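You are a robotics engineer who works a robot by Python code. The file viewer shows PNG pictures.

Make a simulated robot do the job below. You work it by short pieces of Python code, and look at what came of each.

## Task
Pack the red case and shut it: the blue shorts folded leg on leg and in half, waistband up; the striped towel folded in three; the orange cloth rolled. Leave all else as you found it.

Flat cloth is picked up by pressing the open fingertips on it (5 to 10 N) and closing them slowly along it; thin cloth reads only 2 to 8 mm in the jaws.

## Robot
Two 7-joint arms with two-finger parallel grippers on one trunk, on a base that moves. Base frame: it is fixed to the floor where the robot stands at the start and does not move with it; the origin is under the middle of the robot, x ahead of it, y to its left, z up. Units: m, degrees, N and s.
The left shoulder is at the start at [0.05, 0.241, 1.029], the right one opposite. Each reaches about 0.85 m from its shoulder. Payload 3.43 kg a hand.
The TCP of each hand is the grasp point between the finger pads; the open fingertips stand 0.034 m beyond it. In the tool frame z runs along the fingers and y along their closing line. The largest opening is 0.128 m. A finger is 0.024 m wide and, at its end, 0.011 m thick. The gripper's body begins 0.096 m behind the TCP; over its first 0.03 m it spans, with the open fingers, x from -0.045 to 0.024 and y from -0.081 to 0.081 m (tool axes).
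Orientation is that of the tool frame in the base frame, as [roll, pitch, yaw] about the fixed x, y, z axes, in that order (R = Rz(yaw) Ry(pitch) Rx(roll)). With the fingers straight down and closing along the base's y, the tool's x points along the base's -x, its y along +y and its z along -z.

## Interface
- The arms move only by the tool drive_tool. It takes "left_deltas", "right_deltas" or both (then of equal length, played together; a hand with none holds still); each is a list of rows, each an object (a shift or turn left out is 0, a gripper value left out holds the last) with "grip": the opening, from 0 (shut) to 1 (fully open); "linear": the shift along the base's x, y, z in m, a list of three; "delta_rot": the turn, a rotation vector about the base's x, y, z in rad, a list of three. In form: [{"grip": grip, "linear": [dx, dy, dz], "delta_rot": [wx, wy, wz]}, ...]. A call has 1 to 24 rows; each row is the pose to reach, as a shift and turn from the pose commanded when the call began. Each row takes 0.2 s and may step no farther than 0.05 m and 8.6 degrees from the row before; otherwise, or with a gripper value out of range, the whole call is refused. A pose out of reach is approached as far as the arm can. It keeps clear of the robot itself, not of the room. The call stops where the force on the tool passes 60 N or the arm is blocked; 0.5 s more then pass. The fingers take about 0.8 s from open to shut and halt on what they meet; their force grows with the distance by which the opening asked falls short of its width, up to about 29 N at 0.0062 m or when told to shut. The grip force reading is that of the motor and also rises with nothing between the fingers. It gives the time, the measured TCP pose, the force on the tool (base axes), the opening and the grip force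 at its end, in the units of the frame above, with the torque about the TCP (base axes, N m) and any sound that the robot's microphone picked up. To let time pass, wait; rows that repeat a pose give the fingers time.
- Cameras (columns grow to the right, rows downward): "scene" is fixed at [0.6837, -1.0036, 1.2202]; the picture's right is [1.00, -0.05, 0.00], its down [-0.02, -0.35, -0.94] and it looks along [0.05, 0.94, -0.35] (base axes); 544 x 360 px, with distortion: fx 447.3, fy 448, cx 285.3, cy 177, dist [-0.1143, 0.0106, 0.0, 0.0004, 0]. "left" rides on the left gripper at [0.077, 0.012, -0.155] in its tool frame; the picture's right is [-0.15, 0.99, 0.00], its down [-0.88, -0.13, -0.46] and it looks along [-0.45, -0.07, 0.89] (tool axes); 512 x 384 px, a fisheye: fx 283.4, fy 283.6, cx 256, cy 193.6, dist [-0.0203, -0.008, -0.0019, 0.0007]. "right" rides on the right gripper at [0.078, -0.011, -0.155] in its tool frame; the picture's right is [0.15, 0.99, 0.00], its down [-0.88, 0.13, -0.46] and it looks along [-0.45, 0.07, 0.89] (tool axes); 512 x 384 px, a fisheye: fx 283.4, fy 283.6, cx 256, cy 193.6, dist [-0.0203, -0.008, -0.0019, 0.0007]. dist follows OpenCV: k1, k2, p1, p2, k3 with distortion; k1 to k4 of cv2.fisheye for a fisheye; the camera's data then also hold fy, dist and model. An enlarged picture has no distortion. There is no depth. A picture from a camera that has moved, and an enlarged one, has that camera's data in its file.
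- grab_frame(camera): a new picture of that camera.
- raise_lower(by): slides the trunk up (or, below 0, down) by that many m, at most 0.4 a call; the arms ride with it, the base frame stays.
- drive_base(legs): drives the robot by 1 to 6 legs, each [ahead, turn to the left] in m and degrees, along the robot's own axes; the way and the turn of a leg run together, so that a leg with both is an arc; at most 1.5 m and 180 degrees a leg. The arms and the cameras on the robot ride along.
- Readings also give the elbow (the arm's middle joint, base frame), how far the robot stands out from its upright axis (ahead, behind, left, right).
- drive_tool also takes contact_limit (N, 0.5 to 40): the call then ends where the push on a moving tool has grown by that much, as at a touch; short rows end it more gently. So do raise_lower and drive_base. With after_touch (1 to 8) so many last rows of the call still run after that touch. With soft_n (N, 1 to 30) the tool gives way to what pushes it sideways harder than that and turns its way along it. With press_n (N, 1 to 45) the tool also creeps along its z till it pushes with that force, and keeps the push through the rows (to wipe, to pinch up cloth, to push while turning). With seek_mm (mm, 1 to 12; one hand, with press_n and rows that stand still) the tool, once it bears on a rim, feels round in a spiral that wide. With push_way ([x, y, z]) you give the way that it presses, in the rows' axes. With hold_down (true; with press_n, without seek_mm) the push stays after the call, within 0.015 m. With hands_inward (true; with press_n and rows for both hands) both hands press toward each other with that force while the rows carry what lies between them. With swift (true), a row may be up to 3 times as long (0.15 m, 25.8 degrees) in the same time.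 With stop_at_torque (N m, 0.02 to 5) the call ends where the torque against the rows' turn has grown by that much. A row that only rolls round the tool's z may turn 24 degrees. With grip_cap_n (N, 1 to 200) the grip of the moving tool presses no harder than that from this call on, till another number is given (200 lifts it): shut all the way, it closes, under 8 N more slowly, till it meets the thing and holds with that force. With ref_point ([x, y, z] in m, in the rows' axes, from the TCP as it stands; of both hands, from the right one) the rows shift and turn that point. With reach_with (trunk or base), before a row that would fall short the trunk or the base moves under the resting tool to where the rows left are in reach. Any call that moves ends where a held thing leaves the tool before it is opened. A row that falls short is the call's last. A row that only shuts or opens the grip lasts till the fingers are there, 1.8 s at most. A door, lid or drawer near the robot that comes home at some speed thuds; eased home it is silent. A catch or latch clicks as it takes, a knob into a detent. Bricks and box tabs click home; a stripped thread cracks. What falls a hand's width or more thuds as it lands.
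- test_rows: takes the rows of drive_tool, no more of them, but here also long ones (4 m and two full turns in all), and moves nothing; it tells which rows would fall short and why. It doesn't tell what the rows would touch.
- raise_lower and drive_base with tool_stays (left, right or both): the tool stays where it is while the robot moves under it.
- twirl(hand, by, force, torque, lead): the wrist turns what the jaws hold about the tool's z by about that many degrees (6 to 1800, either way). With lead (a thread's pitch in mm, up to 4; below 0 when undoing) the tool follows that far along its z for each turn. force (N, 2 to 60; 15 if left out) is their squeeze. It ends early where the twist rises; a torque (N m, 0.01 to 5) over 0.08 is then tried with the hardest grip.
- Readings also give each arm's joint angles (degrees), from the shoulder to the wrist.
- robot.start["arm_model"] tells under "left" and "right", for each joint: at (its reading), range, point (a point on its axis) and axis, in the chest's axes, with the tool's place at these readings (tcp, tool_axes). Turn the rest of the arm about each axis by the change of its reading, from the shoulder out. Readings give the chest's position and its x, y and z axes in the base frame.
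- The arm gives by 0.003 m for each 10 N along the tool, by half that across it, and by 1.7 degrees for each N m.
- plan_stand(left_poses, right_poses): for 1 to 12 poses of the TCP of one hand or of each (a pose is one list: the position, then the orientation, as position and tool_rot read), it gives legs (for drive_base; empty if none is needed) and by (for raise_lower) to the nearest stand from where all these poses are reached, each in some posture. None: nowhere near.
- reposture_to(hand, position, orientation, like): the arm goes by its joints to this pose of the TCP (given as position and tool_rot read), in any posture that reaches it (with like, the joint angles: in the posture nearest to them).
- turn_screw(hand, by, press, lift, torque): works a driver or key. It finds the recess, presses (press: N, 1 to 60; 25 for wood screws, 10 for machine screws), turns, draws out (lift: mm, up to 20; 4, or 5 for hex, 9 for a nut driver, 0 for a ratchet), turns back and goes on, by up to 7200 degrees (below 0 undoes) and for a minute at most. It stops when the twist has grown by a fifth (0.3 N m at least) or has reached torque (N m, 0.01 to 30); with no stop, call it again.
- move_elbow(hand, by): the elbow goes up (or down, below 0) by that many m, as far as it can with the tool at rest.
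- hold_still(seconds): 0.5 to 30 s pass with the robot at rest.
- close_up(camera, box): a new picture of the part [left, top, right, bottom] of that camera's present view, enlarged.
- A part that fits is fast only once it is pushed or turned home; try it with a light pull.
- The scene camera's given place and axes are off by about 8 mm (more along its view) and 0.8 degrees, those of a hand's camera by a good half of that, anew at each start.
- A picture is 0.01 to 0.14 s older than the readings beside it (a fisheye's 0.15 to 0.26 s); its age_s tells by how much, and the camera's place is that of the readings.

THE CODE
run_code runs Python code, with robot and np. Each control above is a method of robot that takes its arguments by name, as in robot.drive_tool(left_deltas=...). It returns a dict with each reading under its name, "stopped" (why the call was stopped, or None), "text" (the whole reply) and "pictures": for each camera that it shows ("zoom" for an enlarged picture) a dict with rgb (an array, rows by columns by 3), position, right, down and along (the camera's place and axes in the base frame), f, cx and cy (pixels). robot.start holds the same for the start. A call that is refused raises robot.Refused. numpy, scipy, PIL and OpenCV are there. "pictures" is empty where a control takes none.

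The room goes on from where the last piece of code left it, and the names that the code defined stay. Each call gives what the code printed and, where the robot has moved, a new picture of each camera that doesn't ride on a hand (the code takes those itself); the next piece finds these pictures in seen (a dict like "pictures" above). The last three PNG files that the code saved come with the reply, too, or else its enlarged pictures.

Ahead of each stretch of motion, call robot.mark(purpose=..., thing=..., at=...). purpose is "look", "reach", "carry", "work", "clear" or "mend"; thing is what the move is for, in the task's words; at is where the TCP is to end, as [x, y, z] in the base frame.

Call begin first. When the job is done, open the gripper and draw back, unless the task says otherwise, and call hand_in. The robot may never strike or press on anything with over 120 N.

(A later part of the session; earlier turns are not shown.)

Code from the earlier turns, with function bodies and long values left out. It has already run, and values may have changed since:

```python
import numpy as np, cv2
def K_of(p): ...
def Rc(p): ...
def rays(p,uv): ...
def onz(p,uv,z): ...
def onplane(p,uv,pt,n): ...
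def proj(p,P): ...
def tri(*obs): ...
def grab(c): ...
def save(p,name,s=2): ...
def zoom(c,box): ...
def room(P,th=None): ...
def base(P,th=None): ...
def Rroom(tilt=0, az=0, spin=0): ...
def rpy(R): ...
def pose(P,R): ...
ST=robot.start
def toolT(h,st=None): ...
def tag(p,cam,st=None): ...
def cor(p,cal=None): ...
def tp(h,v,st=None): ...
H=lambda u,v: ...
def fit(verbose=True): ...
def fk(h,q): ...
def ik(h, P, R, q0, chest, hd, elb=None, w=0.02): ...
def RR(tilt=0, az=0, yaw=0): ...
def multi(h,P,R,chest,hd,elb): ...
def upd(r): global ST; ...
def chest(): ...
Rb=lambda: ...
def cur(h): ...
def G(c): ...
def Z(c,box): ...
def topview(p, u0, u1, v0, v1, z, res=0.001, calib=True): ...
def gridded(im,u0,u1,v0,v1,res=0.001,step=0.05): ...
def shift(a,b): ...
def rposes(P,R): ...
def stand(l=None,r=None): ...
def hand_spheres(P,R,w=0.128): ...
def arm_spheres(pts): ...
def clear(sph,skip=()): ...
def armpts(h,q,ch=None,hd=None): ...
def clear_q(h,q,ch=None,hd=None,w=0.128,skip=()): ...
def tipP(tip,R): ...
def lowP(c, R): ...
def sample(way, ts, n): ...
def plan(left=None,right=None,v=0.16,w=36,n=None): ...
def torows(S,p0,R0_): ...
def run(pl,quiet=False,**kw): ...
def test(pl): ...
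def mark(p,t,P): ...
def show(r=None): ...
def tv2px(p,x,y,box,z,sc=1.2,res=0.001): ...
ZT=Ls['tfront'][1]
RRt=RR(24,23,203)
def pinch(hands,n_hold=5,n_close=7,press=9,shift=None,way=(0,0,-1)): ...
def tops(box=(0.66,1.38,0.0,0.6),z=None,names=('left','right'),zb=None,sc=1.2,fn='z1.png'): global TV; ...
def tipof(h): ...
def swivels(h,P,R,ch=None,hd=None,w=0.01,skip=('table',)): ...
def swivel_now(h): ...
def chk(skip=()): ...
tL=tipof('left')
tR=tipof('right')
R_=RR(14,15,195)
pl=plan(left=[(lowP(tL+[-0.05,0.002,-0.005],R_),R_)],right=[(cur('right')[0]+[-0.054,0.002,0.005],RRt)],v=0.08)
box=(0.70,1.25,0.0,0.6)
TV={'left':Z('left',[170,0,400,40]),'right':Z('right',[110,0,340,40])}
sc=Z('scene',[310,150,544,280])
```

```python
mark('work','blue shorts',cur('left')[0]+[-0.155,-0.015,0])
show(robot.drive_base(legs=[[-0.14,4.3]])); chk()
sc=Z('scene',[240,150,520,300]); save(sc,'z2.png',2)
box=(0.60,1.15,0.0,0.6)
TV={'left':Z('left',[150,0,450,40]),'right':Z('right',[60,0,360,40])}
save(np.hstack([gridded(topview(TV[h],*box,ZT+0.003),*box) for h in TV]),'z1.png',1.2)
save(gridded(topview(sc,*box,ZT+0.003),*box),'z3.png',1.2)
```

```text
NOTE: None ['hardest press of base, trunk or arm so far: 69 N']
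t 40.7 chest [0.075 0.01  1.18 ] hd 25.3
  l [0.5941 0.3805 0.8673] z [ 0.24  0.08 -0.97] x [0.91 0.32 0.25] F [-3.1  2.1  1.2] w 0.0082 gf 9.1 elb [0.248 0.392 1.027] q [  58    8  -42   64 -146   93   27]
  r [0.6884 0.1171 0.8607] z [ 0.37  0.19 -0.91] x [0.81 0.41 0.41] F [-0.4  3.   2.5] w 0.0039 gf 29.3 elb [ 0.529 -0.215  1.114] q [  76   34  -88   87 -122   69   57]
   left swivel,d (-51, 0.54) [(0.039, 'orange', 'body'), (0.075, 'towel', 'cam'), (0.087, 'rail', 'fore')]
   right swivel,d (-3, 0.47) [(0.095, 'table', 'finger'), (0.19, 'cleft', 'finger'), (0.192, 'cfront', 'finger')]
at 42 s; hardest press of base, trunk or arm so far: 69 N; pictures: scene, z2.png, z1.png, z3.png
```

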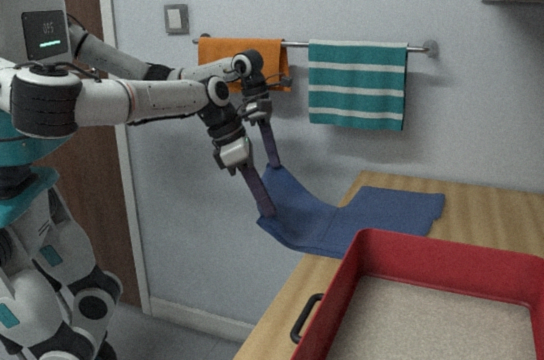

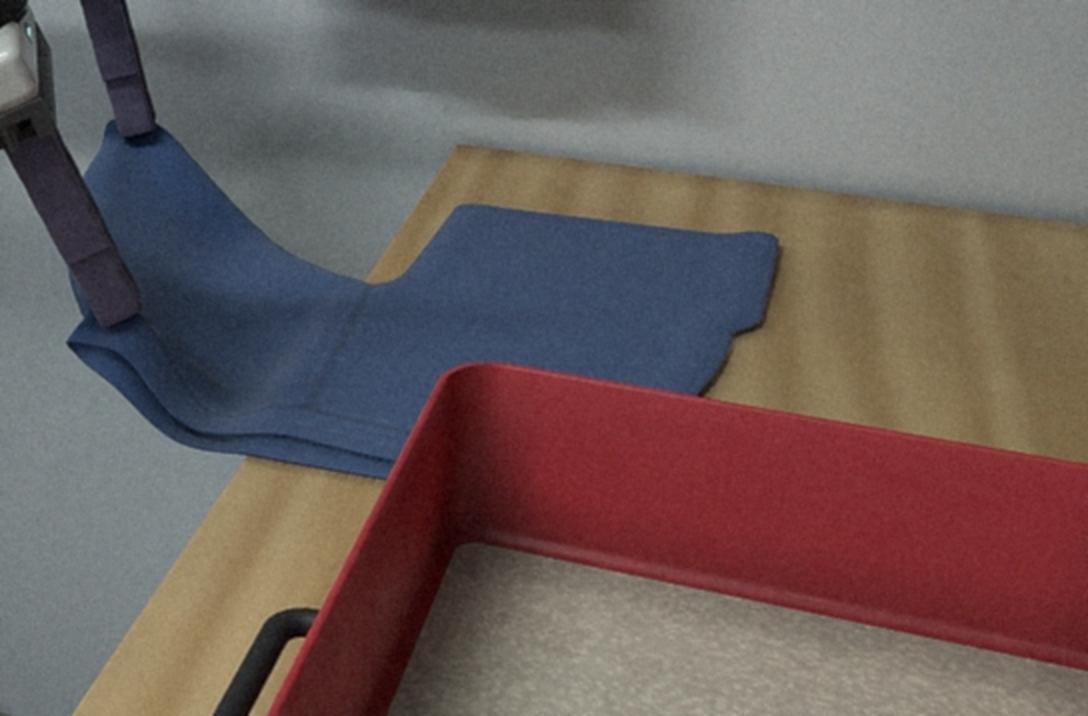

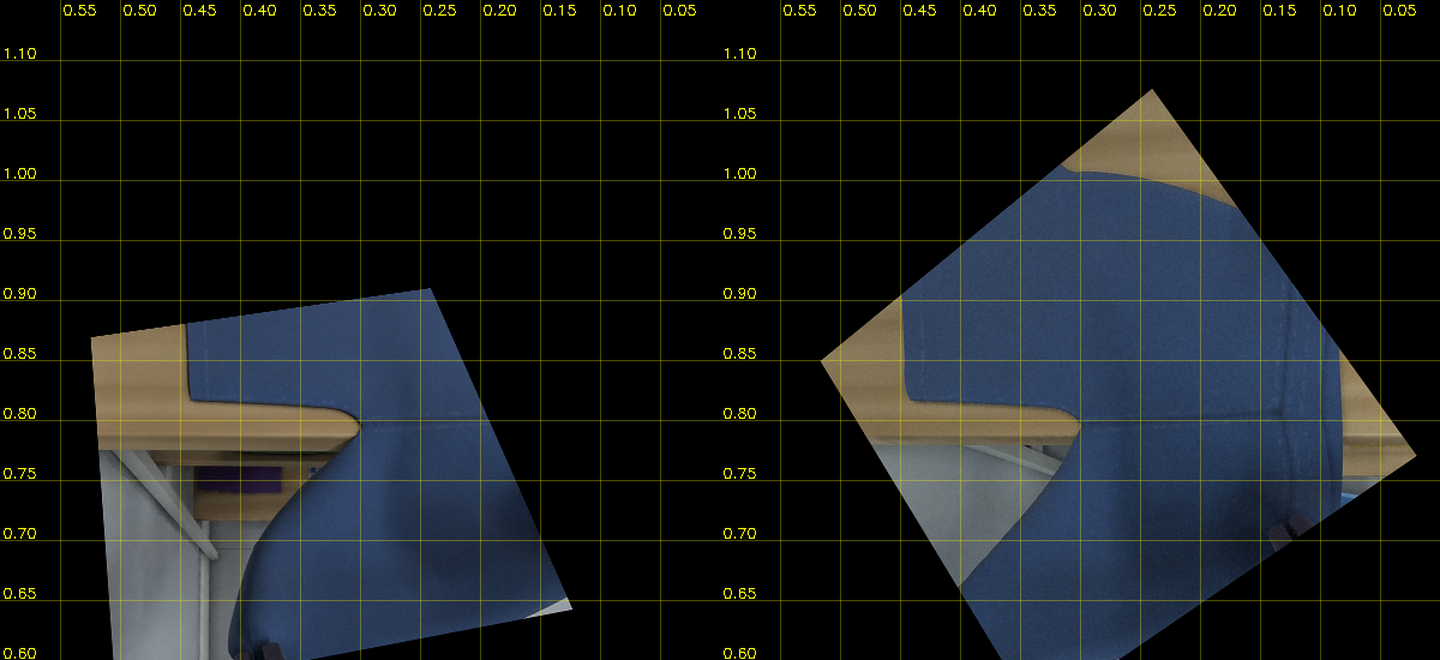

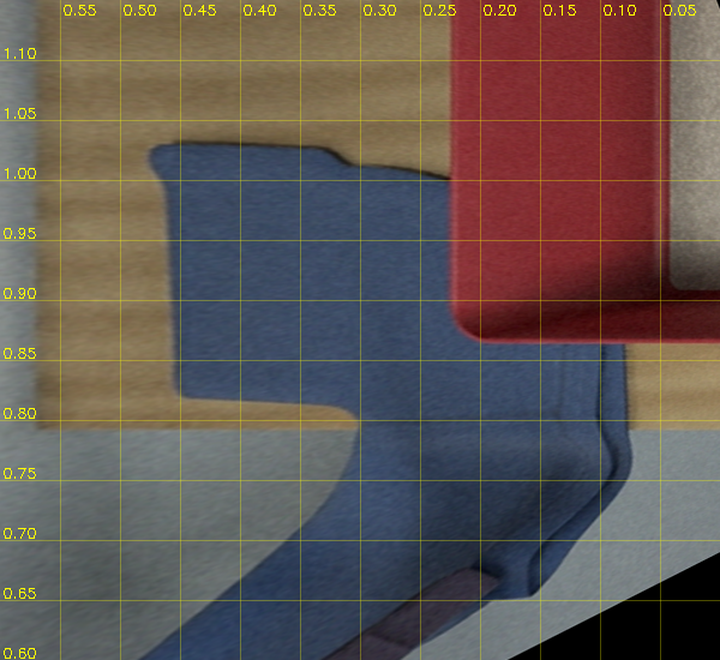

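```python
tL=tipof('left'); tR=tipof('right'); print(tL,tR)
c,hd=chest()
RL1=RR(30,12,192); RR1=RR(36,24,204)
aL=np.array([0.70,0.385,0.955]); aR=np.array([0.735,0.118,0.885])
for z,h_ in((1.18,hd),(1.05,hd),(1.05,4)):
    ch=np.array([c[0],c[1],z]); print(z,h_)
    swivels('left',lowP(aL,RL1),RL1,ch,h_); swivels('right',lowP(aR,RR1),RR1,ch,h_)
ch=np.array([c[0]+0.122,c[1]+0.0085,1.05]); d=np.array([0.122,0.0085,0])
swivels('left',lowP(aL+d,RL1),RL1,ch,4)
RL2=RR(47,11,191); RR2=RR(40,27,207)
for h,t,R in(('left',[1.009,0.415,0.80],RL2),('right',[0.944,0.129,0.80],RR2),('right',aR+d,RR1)):
    swivels(h,lowP(t,R),R,ch,4); q=multi(h,lowP(t,R),R,ch,4,np.array([0.5,0.5 if h=='left' else -0.5,0.9])); print(clear_q(h,q,ch,4,0.04))
```

```text
[0.5912 0.3794 0.8314] [0.6912 0.1185 0.8248]
1.18 25.271258754756694
left d 0.572 {55: (0.092, 'orange'), 20: (0.072, 'orange'), 0: (0.047, 'rail'), -30: (0.049, 'rail'), -50: (0.071, 'orange'), -70: (0.09, 'orange')}
right d 0.453 {55: (0.329, 'cleft'), 20: (0.329, 'cleft'), 0: (0.329, 'cleft'), -30: (0.329, 'cleft'), -50: (0.327, 'table'), -70: (0.327, 'table')}
1.05 25.271258754756694
left d 0.589 {55: (0.092, 'orange'), 20: (0.068, 'orange'), 0: (0.061, 'rail'), -30: (0.07, 'orange'), -50: (0.083, 'orange'), -70: (0.089, 'orange')}
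right d 0.452 {55: (0.329, 'cleft'), 20: (0.329, 'cleft'), 0: (0.329, 'cleft'), -30: (0.284, 'table'), -50: (0.271, 'table'), -70: (0.284, 'table')}
1.05 4
left d 0.503 {55: (0.091, 'orange'), 20: (0.001, 'rail'), 0: (-0.031, 'rail'), -30: (-0.021, 'orange'), -50: (0.014, 'orange'), -70: (0.068, 'orange')}
right d 0.542 {55: (0.329, 'cleft'), 20: (0.329, 'cleft'), 0: (0.329, 'cleft'), -30: (0.329, 'cleft'), -50: (0.329, 'cleft'), -70: (0.328, 'table')}
left d 0.503 {55: (0.081, 'towel'), 20: (-0.012, 'orange'), 0: (-0.046, 'orange'), -30: (-0.029, 'orange'), -50: (0.006, 'orange'), -70: (0.06, 'orange')}
left d 0.607 {55: (0.061, 'towel'), 20: (0.061, 'towel'), 0: (0.061, 'towel'), -30: (0.061, 'towel'), -50: (0.061, 'towel'), -70: (0.061, 'towel')}
left [0.993 0.412 0.832] [  78.   16.  -54.   21. -134.   44.   12.] 0.0 0.0 elbow [0.524 0.35  1.001]
[(0.012, 'towel', 'body'), (0.023, 'table', 'finger'), (0.087, 'orange', 'fore')]
right d 0.601 {55: (0.121, 'cleft'), 20: (0.121, 'cleft'), 0: (0.121, 'cleft'), -30: (0.121, 'cleft'), -50: (0.121, 'cleft'), -70: (0.121, 'cleft')}
right [0.933 0.123 0.834] [  81.  -10.  -70.   29. -124.   54.   17.] 0.0 0.0 elbow [ 0.558 -0.127  1.01 ]
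[(0.012, 'cfront', 'body'), (0.013, 'cleft', 'finger'), (0.023, 'table', 'finger')]
right d 0.542 {55: (0.244, 'cleft'), 20: (0.244, 'cleft'), 0: (0.244, 'cleft'), -30: (0.244, 'cleft'), -50: (0.244, 'cleft'), -70: (0.244, 'cleft')}
right [0.848 0.122 0.92 ] [  84.    0.  -66.   63. -129.   79.   37.] 0.0 0.0 elbow [ 0.571 -0.18   1.025]
[(0.05, 'cleft', 'finger'), (0.056, 'cfront', 'finger'), (0.108, 'table', 'finger')]
at 42 s; hardest press of base, trunk or arm so far: 69 N; pictures: none, as the robot has not moved
```

```python
aL=np.array([0.712,0.378,0.952]); aR=np.array([0.742,0.118,0.887])
pl=plan(left=[(lowP([0.63,0.379,0.905],RR(20,14,194)),RR(20,14,194)),(lowP(aL,RL1),RL1)],right=[(lowP([0.707,0.118,0.862],RR(30,25,205)),RR(30,25,205)),(lowP(aR,RR1),RR1)],v=0.12)
test(pl)
mark('work','blue shorts',pl['left'][-1][0])
r=run(pl); chk()
if not r['stopped']:
    show(robot.raise_lower(by=-0.125,tool_stays='both')); chk()
```

```text
8 rows: every row is in reach
   left {'orange': (0.036, 'body', 1), 'towel': (0.039, 'body', 7)}
   right {}
NOTE: None ["left joints allow a turn about the tool's z of: [190.0, -160.0]", "right joints allow a turn about the tool's z of: [140.0, -250.0]", 'hardest press of base, trunk or arm so far: 69 N']
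t 43.9 chest [0.078 0.01  1.18 ] hd 25.3
  l [0.7071 0.377  0.9866] z [ 0.49  0.1  -0.87] x [0.85 0.18 0.5 ] F [-3.4  2.6  0.7] w 0.0082 gf 9.3 elb [0.301 0.367 1.119] q [  76    0  -46   43 -142   78   17]
  r [0.7345 0.1144 0.92  ] z [ 0.54  0.24 -0.81] x [0.74 0.33 0.59] F [-0.1  2.9  3.8] w 0.0039 gf 29.1 elb [ 0.529 -0.232  1.131] q [  79   37  -86   90 -130   68   62]
   left swivel,d (-46, 0.582) [(0.04, 'towel', 'body'), (0.053, 'rail', 'body'), (0.055, 'orange', 'body')]
   right swivel,d (-4, 0.458) [(0.116, 'table', 'finger'), (0.145, 'cleft', 'finger'), (0.147, 'cfront', 'finger')]
NOTE: None ['hardest press of base, trunk or arm so far: 69 N']
t 46.6 chest [0.078 0.01  1.057] hd 25.3
  l [0.7074 0.377  0.9863] z [ 0.49  0.1  -0.87] x [0.85 0.18 0.5 ] F [-2.5  4.1 -0.1] w 0.0082 gf 10.0 elb [0.314 0.349 1.079] q [  91   -4  -42   32 -139   85   13]
  r [0.7346 0.1145 0.9201] z [ 0.54  0.24 -0.81] x [0.74 0.33 0.59] F [0.8 3.  3.2] w 0.0039 gf 28.8 elb [ 0.534 -0.23   1.065] q [  91   37  -82   91 -119   78   56]
   left swivel,d (-46, 0.597) [(0.04, 'towel', 'body'), (0.053, 'rail', 'body'), (0.055, 'orange', 'body')]
   right swivel,d (-6, 0.456) [(0.116, 'table', 'finger'), (0.144, 'cleft', 'finger'), (0.147, 'cfront', 'finger')]
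at 47 s; hardest press of base, trunk or arm so far: 69 N; pictures: scene
```

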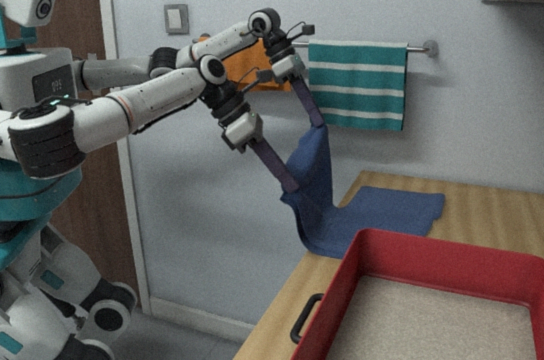

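```python
c,hd=chest(); swivels('left',*cur('left'),c,4.5)
show(robot.drive_base(legs=[[0,-20.8]],tool_stays='both')); chk()
def basket_gap(p):
    # distance from a base centre to the basket's rim outline
    pts=np.array([[0.446,-0.21],[0.481,0.0],[0.519,0.253],[0.55,0.29],[0.88,0.245],[0.91,0.21],[0.84,-0.28],[0.80,-0.31],[0.47,-0.26],[0.446,-0.21]]); best=9
    for a,b in zip(pts,pts[1:]):
        t=np.clip((p-a)@(b-a)/((b-a)@(b-a)),0,1); best=min(best,np.linalg.norm(p-a-t*(b-a)))
    return round(float(best),4)
c,hd=chest(); print(basket_gap(np.array([0.208,0.066])),[basket_gap(c[:2]+d*np.array([np.cos(np.radians(hd)),np.sin(np.radians(hd))])) for d in(0.11,0.115,0.12,0.125)])
```

```text
left d 0.512 {55: (0.094, 'orange'), 20: (0.006, 'orange'), 0: (-0.024, 'orange'), -30: (-0.012, 'orange'), -50: (0.022, 'orange'), -70: (0.073, 'orange')}
NOTE: None ['hardest press of base, trunk or arm so far: 69 N']
t 50.7 chest [0.078 0.01  1.056] hd 4.2
  l [0.7084 0.3756 0.9856] z [ 0.49  0.1  -0.87] x [0.85 0.18 0.5 ] F [-0.4  4.5  0.9] w 0.0082 gf 9.8 elb [0.367 0.421 1.005] q [  76   30  -34   74 -138  104   25]
  r [0.7348 0.1126 0.9195] z [ 0.54  0.24 -0.81] x [0.74 0.33 0.59] F [2.  2.1 2. ] w 0.0039 gf 29.1 elb [ 0.455 -0.198  1.068] q [  92    3  -81   62 -116   71   41]
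   left swivel,d (-48, 0.512) [(0.018, 'orange', 'upper'), (0.043, 'towel', 'body'), (0.056, 'rail', 'body')]
   right swivel,d (-7, 0.545) [(0.116, 'table', 'finger'), (0.142, 'cleft', 'finger'), (0.145, 'cfront', 'finger')]
0.2798 [0.2925, 0.2877, 0.2828, 0.278]
at 51 s; hardest press of base, trunk or arm so far: 69 N; pictures: scene
```

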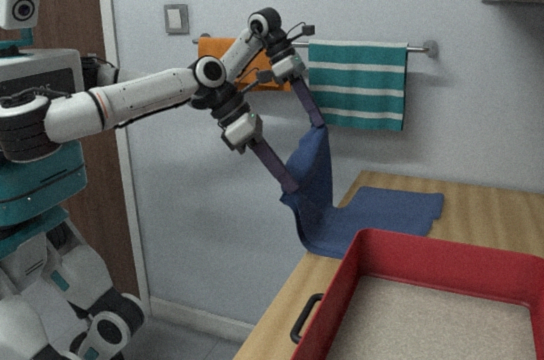

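```python
mark('work','blue shorts',cur('left')[0]+[0.116,0.008,0])
show(robot.drive_base(legs=[[0.116,0]])); chk()
c,hd=chest(); print(basket_gap(c[:2]))
sc=Z('scene',[280,100,500,280]); save(sc,'z2.png',2)
box=(0.70,1.15,0.0,0.6)
TV={'left':Z('left',[130,60,430,220]),'right':Z('right',[80,0,380,200])}
save(np.hstack([gridded(topview(TV[h],*box,ZT+0.003),*box) for h in TV]),'z1.png',1.2)
```

```text
NOTE: None ['hardest press of base, trunk or arm so far: 69 N']
t 52.3 chest [0.193 0.019 1.056] hd 4.2
  l [0.8235 0.3843 0.9855] z [ 0.49  0.1  -0.87] x [0.85 0.18 0.5 ] F [0.2 4.7 0.4] w 0.0082 gf 9.9 elb [0.481 0.43  1.005] q [  76   30  -35   74 -138  104   25]
  r [0.8498 0.1216 0.9192] z [ 0.53  0.24 -0.81] x [0.74 0.33 0.58] F [1.5 2.8 2.1] w 0.0039 gf 29.1 elb [ 0.57  -0.189  1.068] q [  92    3  -81   62 -116   71   41]
   left swivel,d (-48, 0.512) [(0.009, 'orange', 'upper'), (0.034, 'towel', 'body'), (0.048, 'rail', 'body')]
   right swivel,d (-7, 0.545) [(0.063, 'cleft', 'finger'), (0.069, 'cfront', 'finger'), (0.109, 'table', 'finger')]
0.2873
at 53 s; hardest press of base, trunk or arm so far: 69 N; pictures: scene, z2.png, z1.png
```

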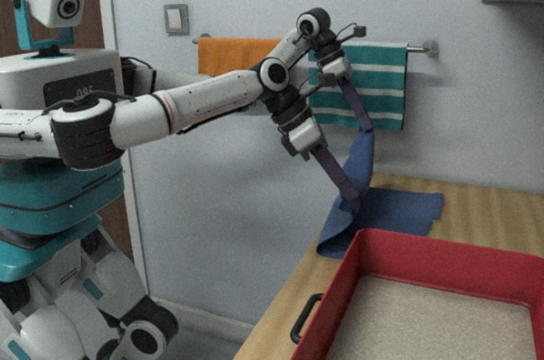

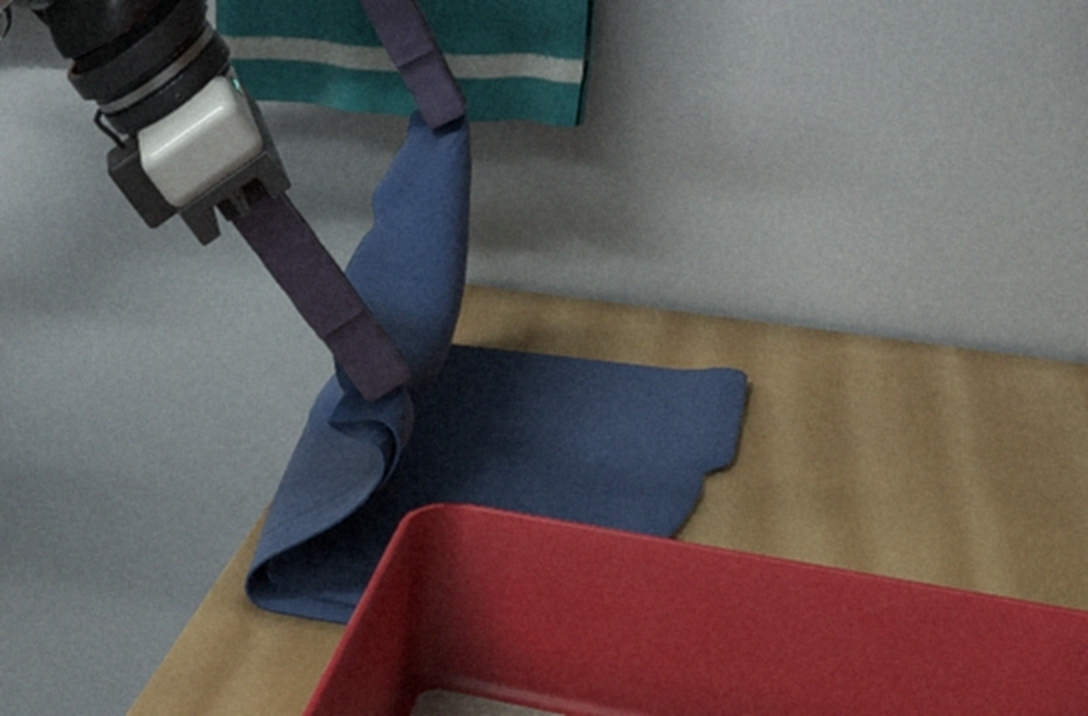

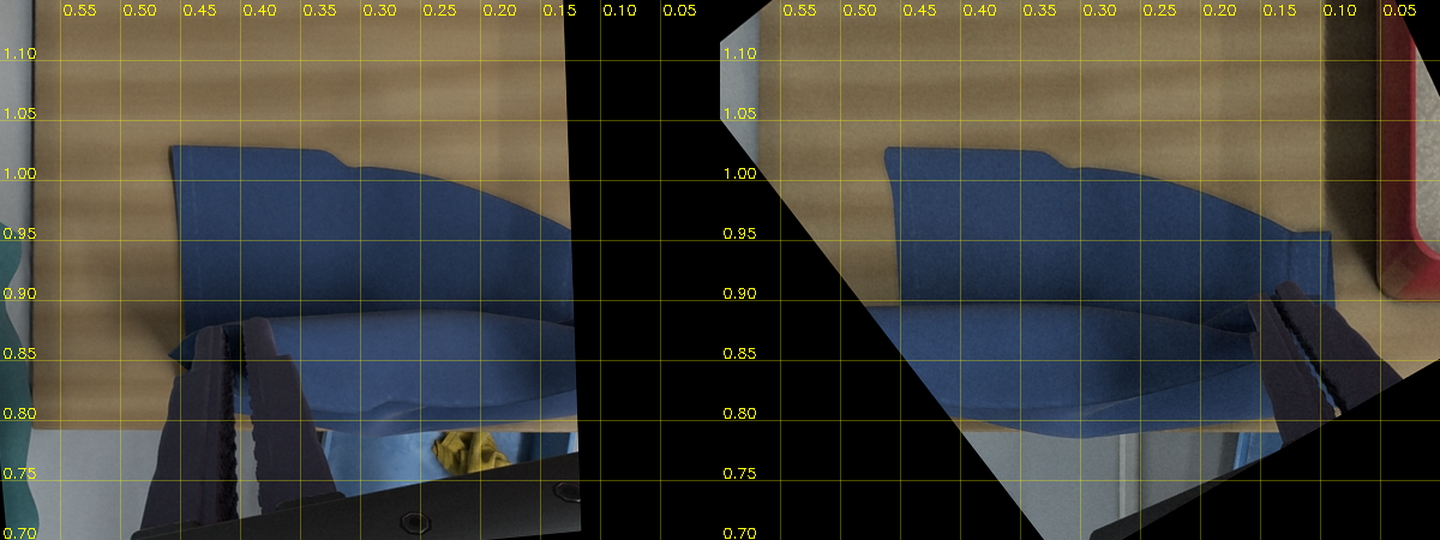

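```python
RL2=RR(38,13,193); RR2=RR(34,28,208)
bL=np.array([0.966,0.408,0.838]); bR=np.array([0.908,0.127,0.825])
pl=plan(left=[(lowP([0.905,0.395,0.912],RR(34,12,192)),RR(34,12,192)),(lowP(bL,RL2),RL2)],right=[(lowP([0.887,0.126,0.862],RR(35,26,206)),RR(35,26,206)),(lowP(bR,RR2),RR2)],v=0.10)
test(pl); swivels('left',*pl['left'][3][:2]); swivels('left',*pl['left'][-1][:2]);swivels('right',*pl['right'][-1][:2])
mark('work','blue shorts',pl['left'][-1][0])
r=run(pl); chk()
sc=Z('scene',[290,130,490,280]); save(sc,'z2.png',2)
TV={'left':Z('left',[130,60,430,260]),'right':Z('right',[60,40,380,260])}
save(np.hstack([gridded(topview(TV[h],*box,ZT+0.006),*box) for h in TV]),'z1.png',1.2)
save(np.hstack([G('left')['rgb'],G('right')['rgb']]),'z3.png',1.5)
```

```text
9 rows: every row is in reach
   left {'towel': (0.014, 'body', 8)}
   right {}
left d 0.556 {55: (0.07, 'orange'), 20: (0.007, 'orange'), 0: (-0.002, 'orange'), -30: (0.013, 'orange'), -50: (0.04, 'orange'), -70: (0.075, 'towel')}
left d 0.598 {55: (0.067, 'towel'), 20: (0.061, 'orange'), 0: (0.058, 'orange'), -30: (0.066, 'orange'), -50: (0.067, 'towel'), -70: (0.067, 'towel')}
right d 0.593 {55: (0.163, 'cleft'), 20: (0.163, 'cleft'), 0: (0.163, 'cleft'), -30: (0.163, 'cleft'), -50: (0.163, 'cleft'), -70: (0.163, 'cleft')}
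NOTE: None ["left joints allow a turn about the tool's z of: [190.0, -160.0]", "right joints allow a turn about the tool's z of: [150.0, -190.0]", 'hardest press of base, trunk or arm so far: 69 N']
t 55.4 chest [0.193 0.019 1.056] hd 4.2
  l [0.9546 0.405  0.8719] z [ 0.6   0.13 -0.79] x [0.77 0.17 0.62] F [-1.9  2.2  1.3] w 0.0082 gf 10.2 elb [0.515 0.364 1.013] q [  79   17  -44   31 -142   64   15]
  r [0.9002 0.1229 0.86  ] z [ 0.5   0.27 -0.82] x [0.73 0.39 0.57] F [1.8 4.4 2.9] w 0.0039 gf 28.8 elb [ 0.563 -0.146  1.041] q [  87   -5  -81   38 -112   61   22]
   left swivel,d (-44, 0.598) [(0.017, 'towel', 'body'), (0.061, 'table', 'finger'), (0.075, 'orange', 'upper')]
   right swivel,d (-10, 0.59) [(0.037, 'cleft', 'finger'), (0.043, 'cfront', 'finger'), (0.049, 'table', 'finger')]
at 55 s; hardest press of base, trunk or arm so far: 69 N; pictures: scene, z2.png, z1.png, z3.png
```

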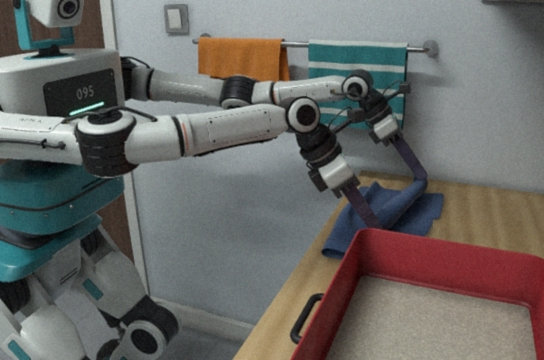

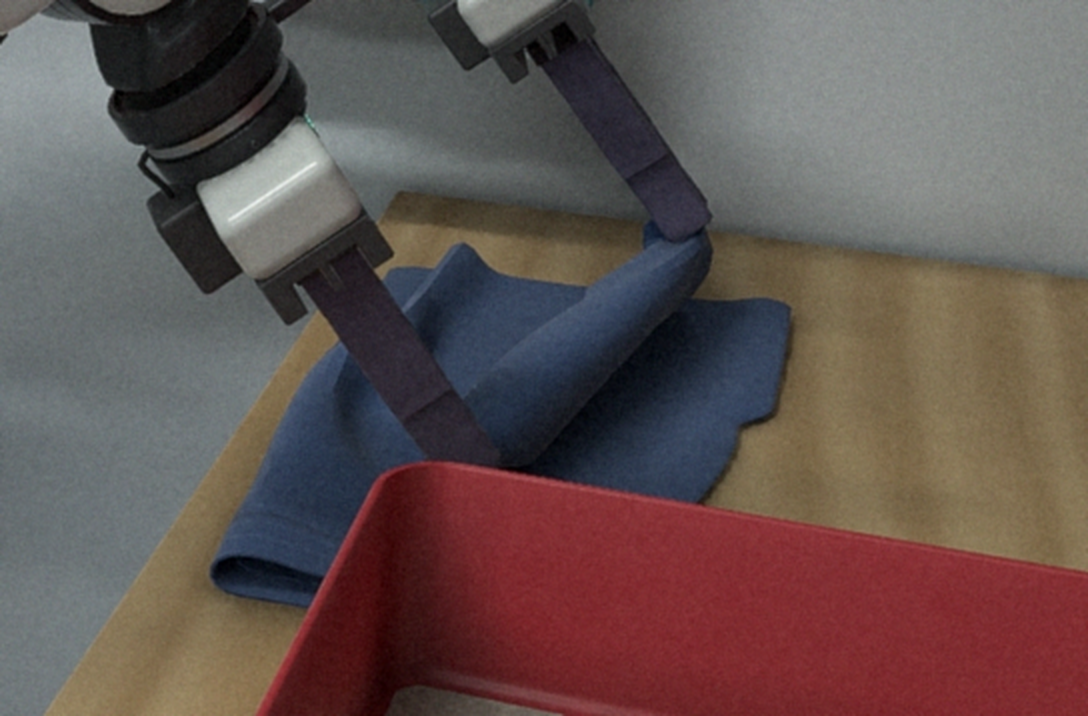

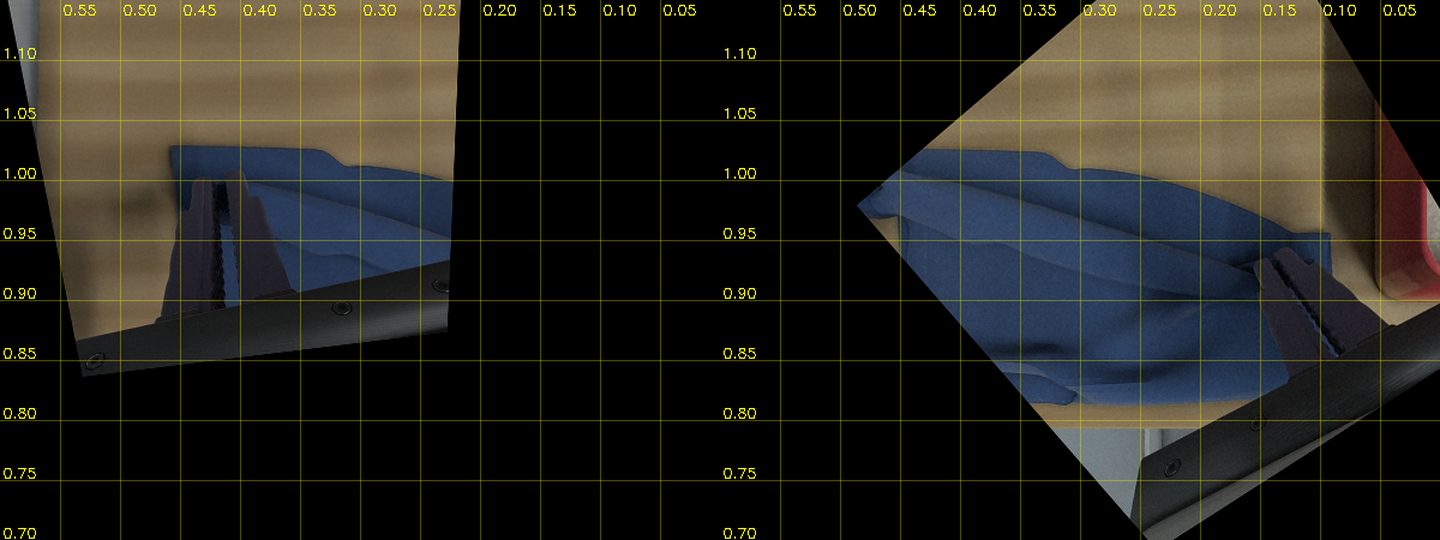

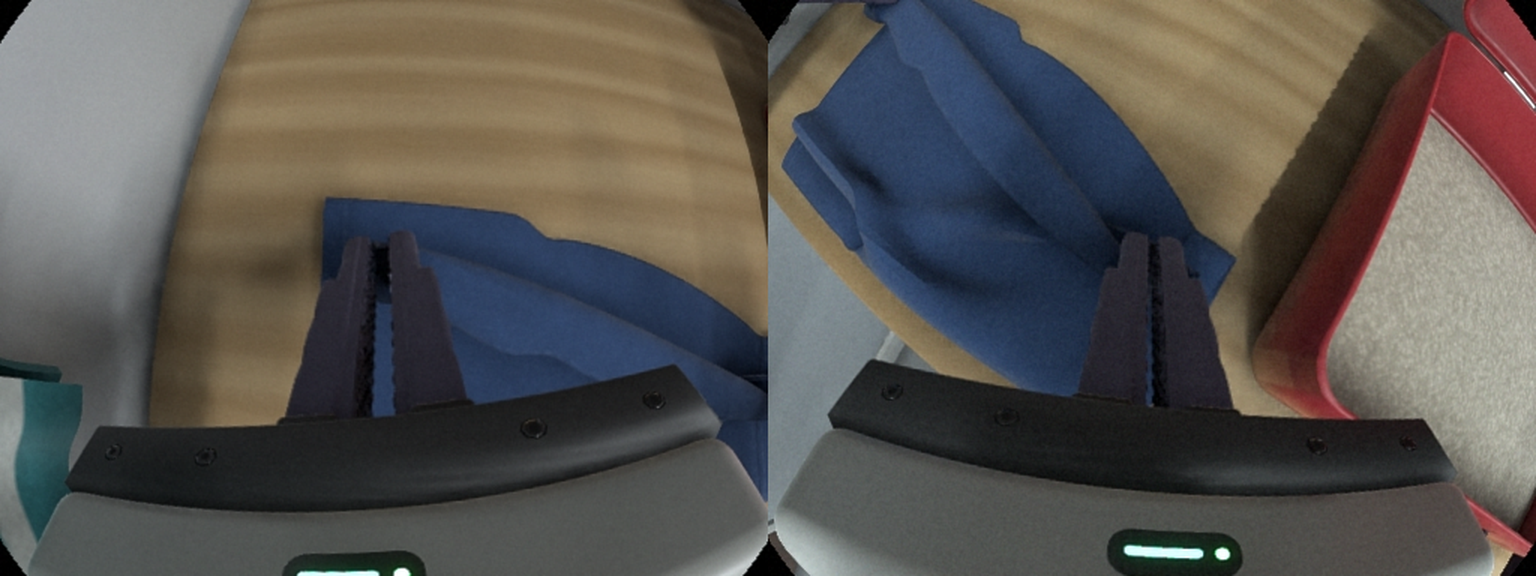

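```python
za=Z('right',[0,40,260,280]); save(za,'z1.png',2)
zb_=Z('scene',[305,170,395,270]); save(zb_,'z2.png',2)
zc=Z('left',[0,200,120,340]); save(zc,'z3.png',1.5)
```

```text
at 55 s; hardest press of base, trunk or arm so far: 69 N; pictures: z1.png, z2.png, z3.png
```

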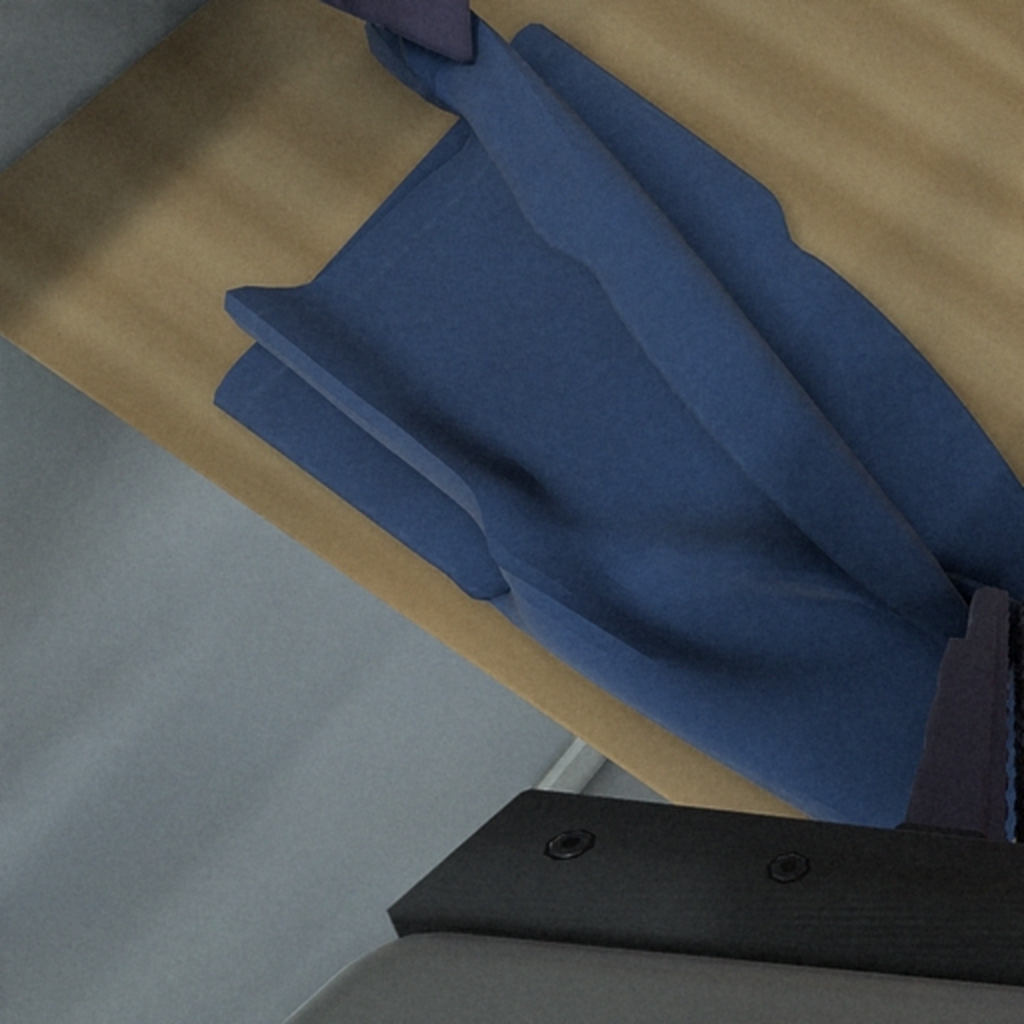

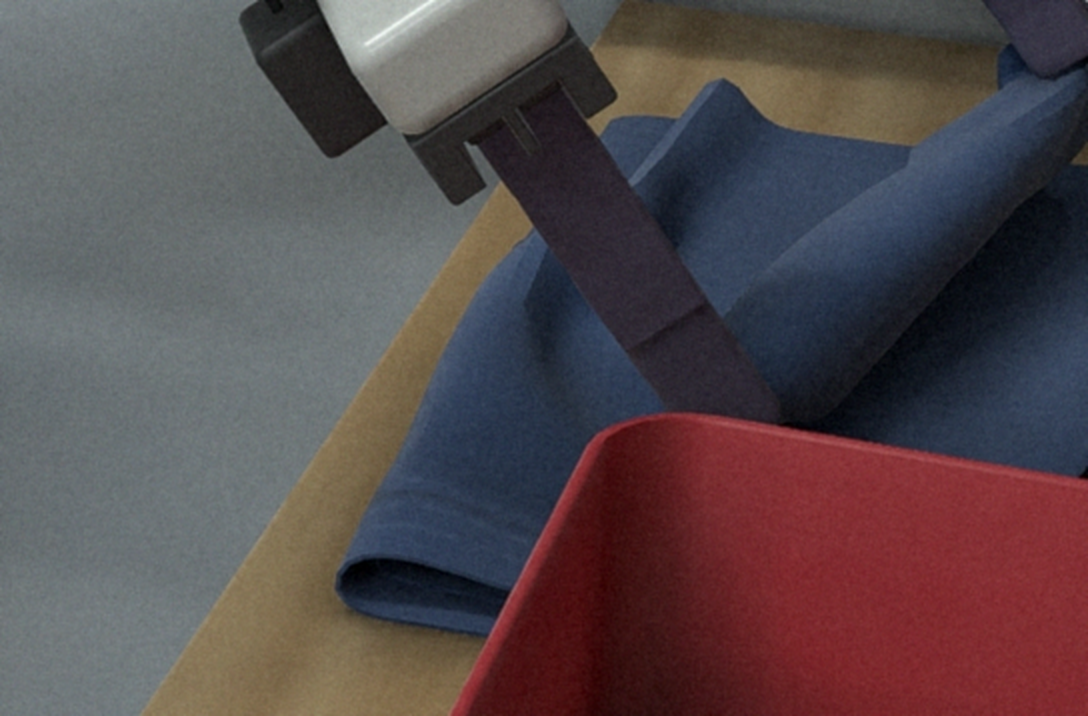

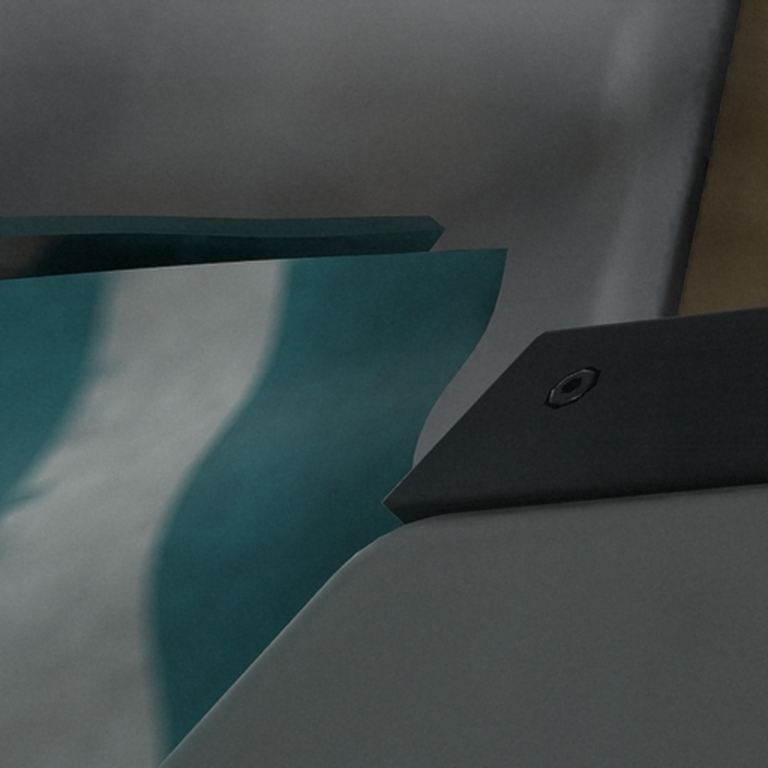

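```python
pL,_=cur('left'); pR,_=cur('right')
mark('clear','blue shorts',pL+[-0.03,-0.02,0.07])
pl=plan(left=[(pL+[0.003,0,0.003],RL2,0.2),(pL+[0.003,0,0.012],RL2,0.36),(pL+[-0.015,-0.015,0.075],RL2,0.4)],right=[(pR+[0.003,0,0.003],RR2,0.2),(pR+[0.003,0,0.012],RR2,0.36),(pR+[-0.005,0.0,0.08],RR2,0.4)],v=0.08,n=9)
swivels('left',*pl['left'][-1][:2])
r=run(pl); chk()
def look_shorts():
    global sc,TV
    sc=Z('scene',[290,150,490,280]); save(sc,'z2.png',2)
    TV={'left':Z('left',[130,100,450,280]),'right':Z('right',[40,40,360,280])}
    save(np.hstack([gridded(topview(TV[h],*box,ZT+0.008),*box) for h in TV]),'z1.png',1.2)
    save(TV['right'],'z3.png',1.6)
look_shorts()
```

```text
left d 0.585 {55: (0.081, 'orange'), 20: (0.046, 'orange'), 0: (0.04, 'orange'), -30: (0.051, 'orange'), -50: (0.07, 'orange'), -70: (0.083, 'towel')}
NOTE: None ["left joints allow a turn about the tool's z of: [190.0, -160.0]", "right joints allow a turn about the tool's z of: [150.0, -190.0]", 'hardest press of base, trunk or arm so far: 69 N']
t 57.7 chest [0.193 0.019 1.056] hd 4.2
  l [0.9398 0.3905 0.9475] z [ 0.6   0.15 -0.79] x [0.77 0.18 0.62] F [-1.8  4.   1.1] w 0.0503 gf 0.2 elb [0.514 0.374 1.037] q [  84   19  -45   40 -142   75   20]
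  r [0.8953 0.1225 0.9403] z [ 0.49  0.26 -0.83] x [0.74 0.39 0.55] F [1.9 2.7 2.6] w 0.0503 gf 0.0 elb [ 0.56  -0.136  1.085] q [  95   -7  -78   34 -108   69   19]
   left swivel,d (-43, 0.586) [(0.033, 'towel', 'body'), (0.063, 'rail', 'body'), (0.065, 'orange', 'upper')]
   right swivel,d (-10, 0.595) [(0.05, 'cleft', 'finger'), (0.058, 'cfront', 'finger'), (0.128, 'table', 'finger')]
at 58 s; hardest press of base, trunk or arm so far: 69 N; pictures: scene, z2.png, z1.png, z3.png
```

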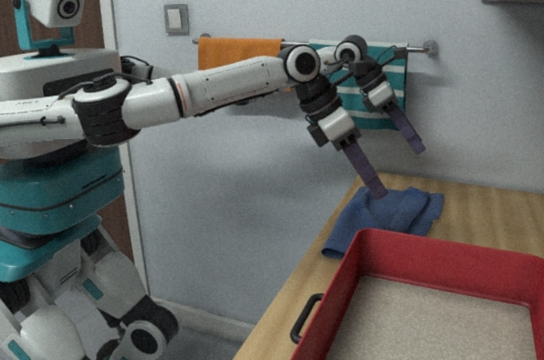

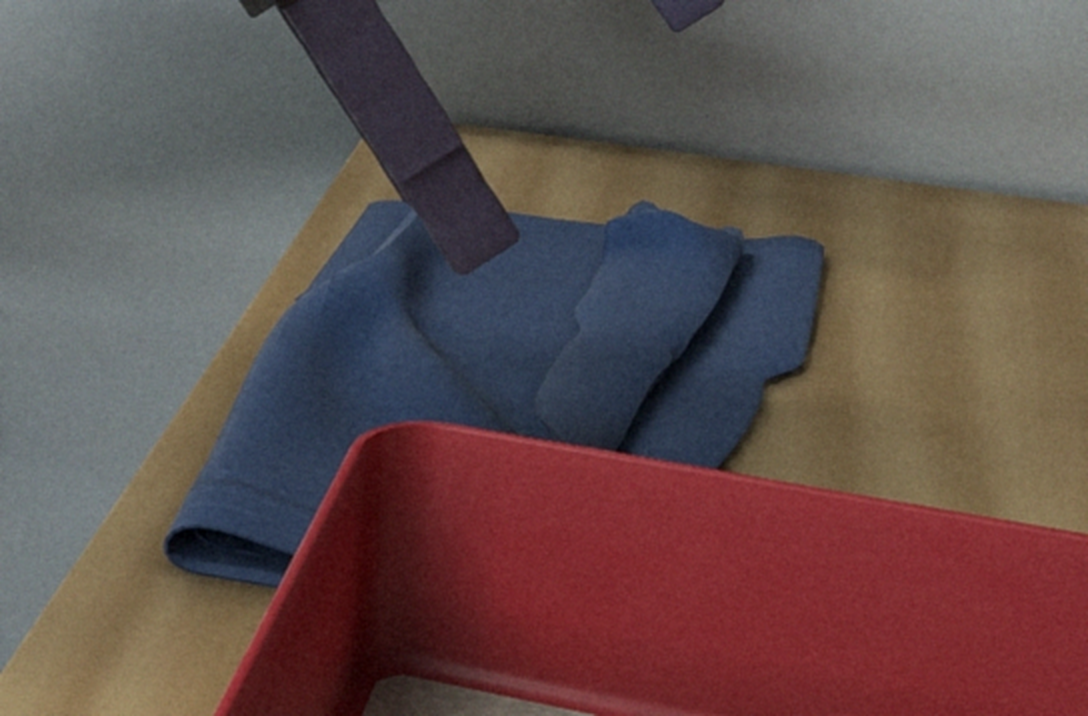

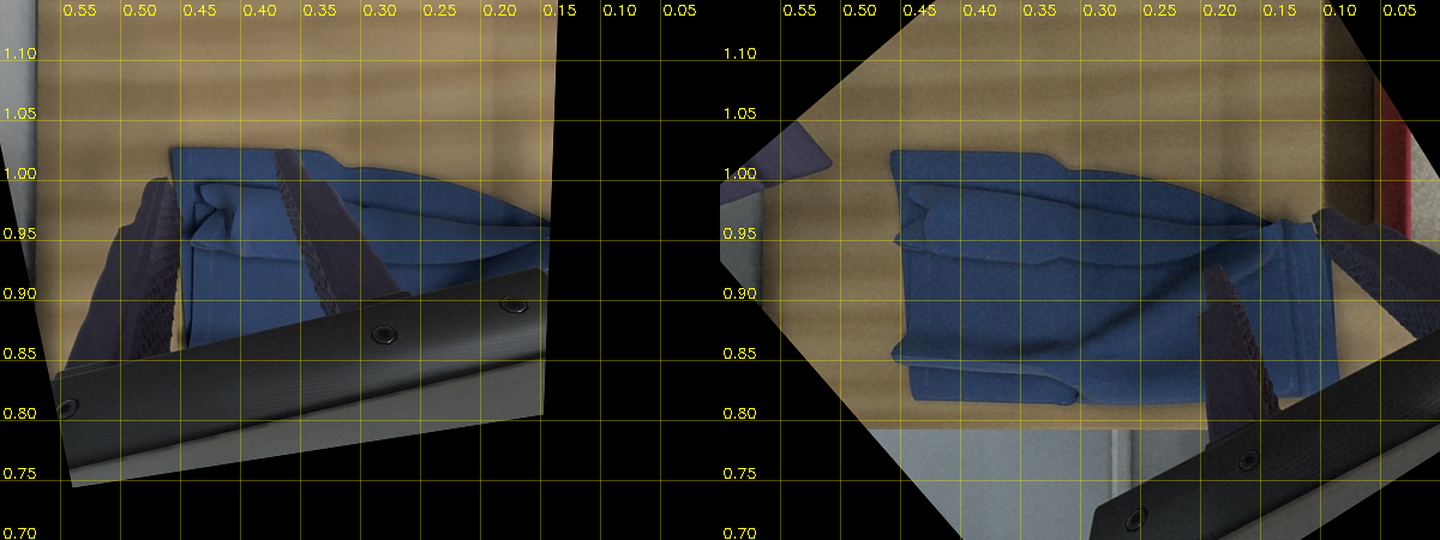

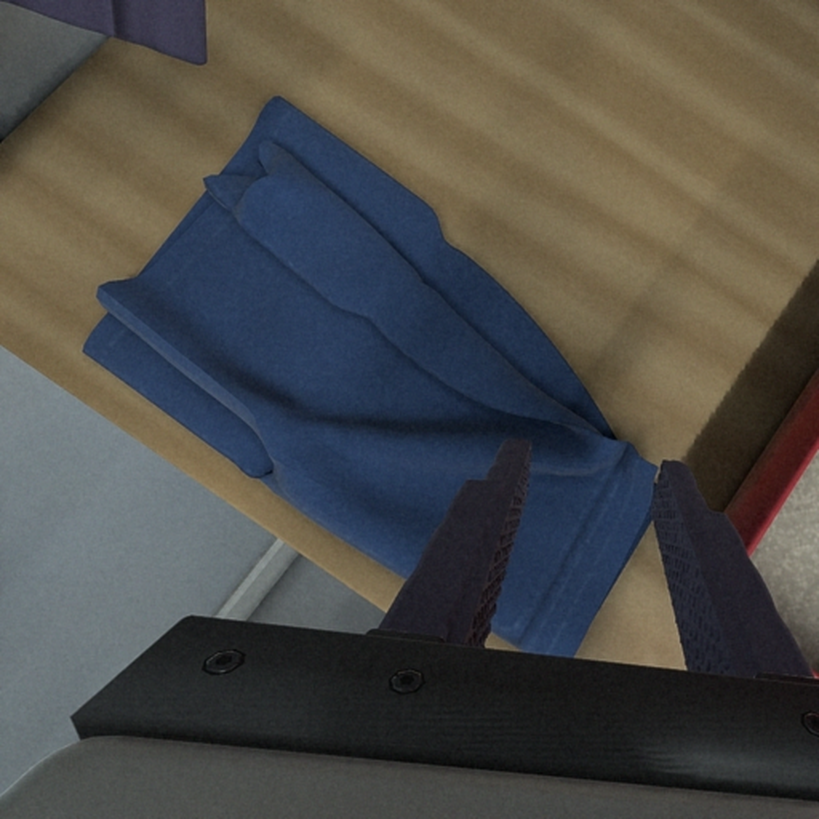

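```python
def T3(*obs):
    X,e=tri(*[(cor(p),uv) for p,uv in obs]); return room(X)[0].round(4),e
q=lambda x,y:(x/1.6,y/1.6)
print('lip free edge kink',T3((TV['right'],q(372,318)),(sc,H(580,329))))
print('lip fold kink',T3((TV['right'],q(428,287)),(sc,H(675,360))))
print('lower kink',T3((TV['right'],q(441,237)),(sc,H(765,381))))
print('hem corner',T3((TV['right'],q(204,180)),(sc,H(643,203))))
save(TV['left'],'z1.png',2)
zz=Z('right',[100,80,220,200]); save(zz,'z2.png',2)
zy=Z('scene',[385,175,455,235]); save(zy,'z3.png',2)
```

```text
lip free edge kink (array([0.9359, 0.3105, 0.7923]), [0.0003, 0.0003])
lip fold kink (array([0.9755, 0.2967, 0.7907]), [0.001, 0.001])
lower kink (array([1.0123, 0.317 , 0.7787]), [0.0002, 0.0002])
hem corner (array([0.9454, 0.4391, 0.8021]), [0.0004, 0.0004])
at 58 s; hardest press of base, trunk or arm so far: 69 N; pictures: z1.png, z2.png, z3.png
```

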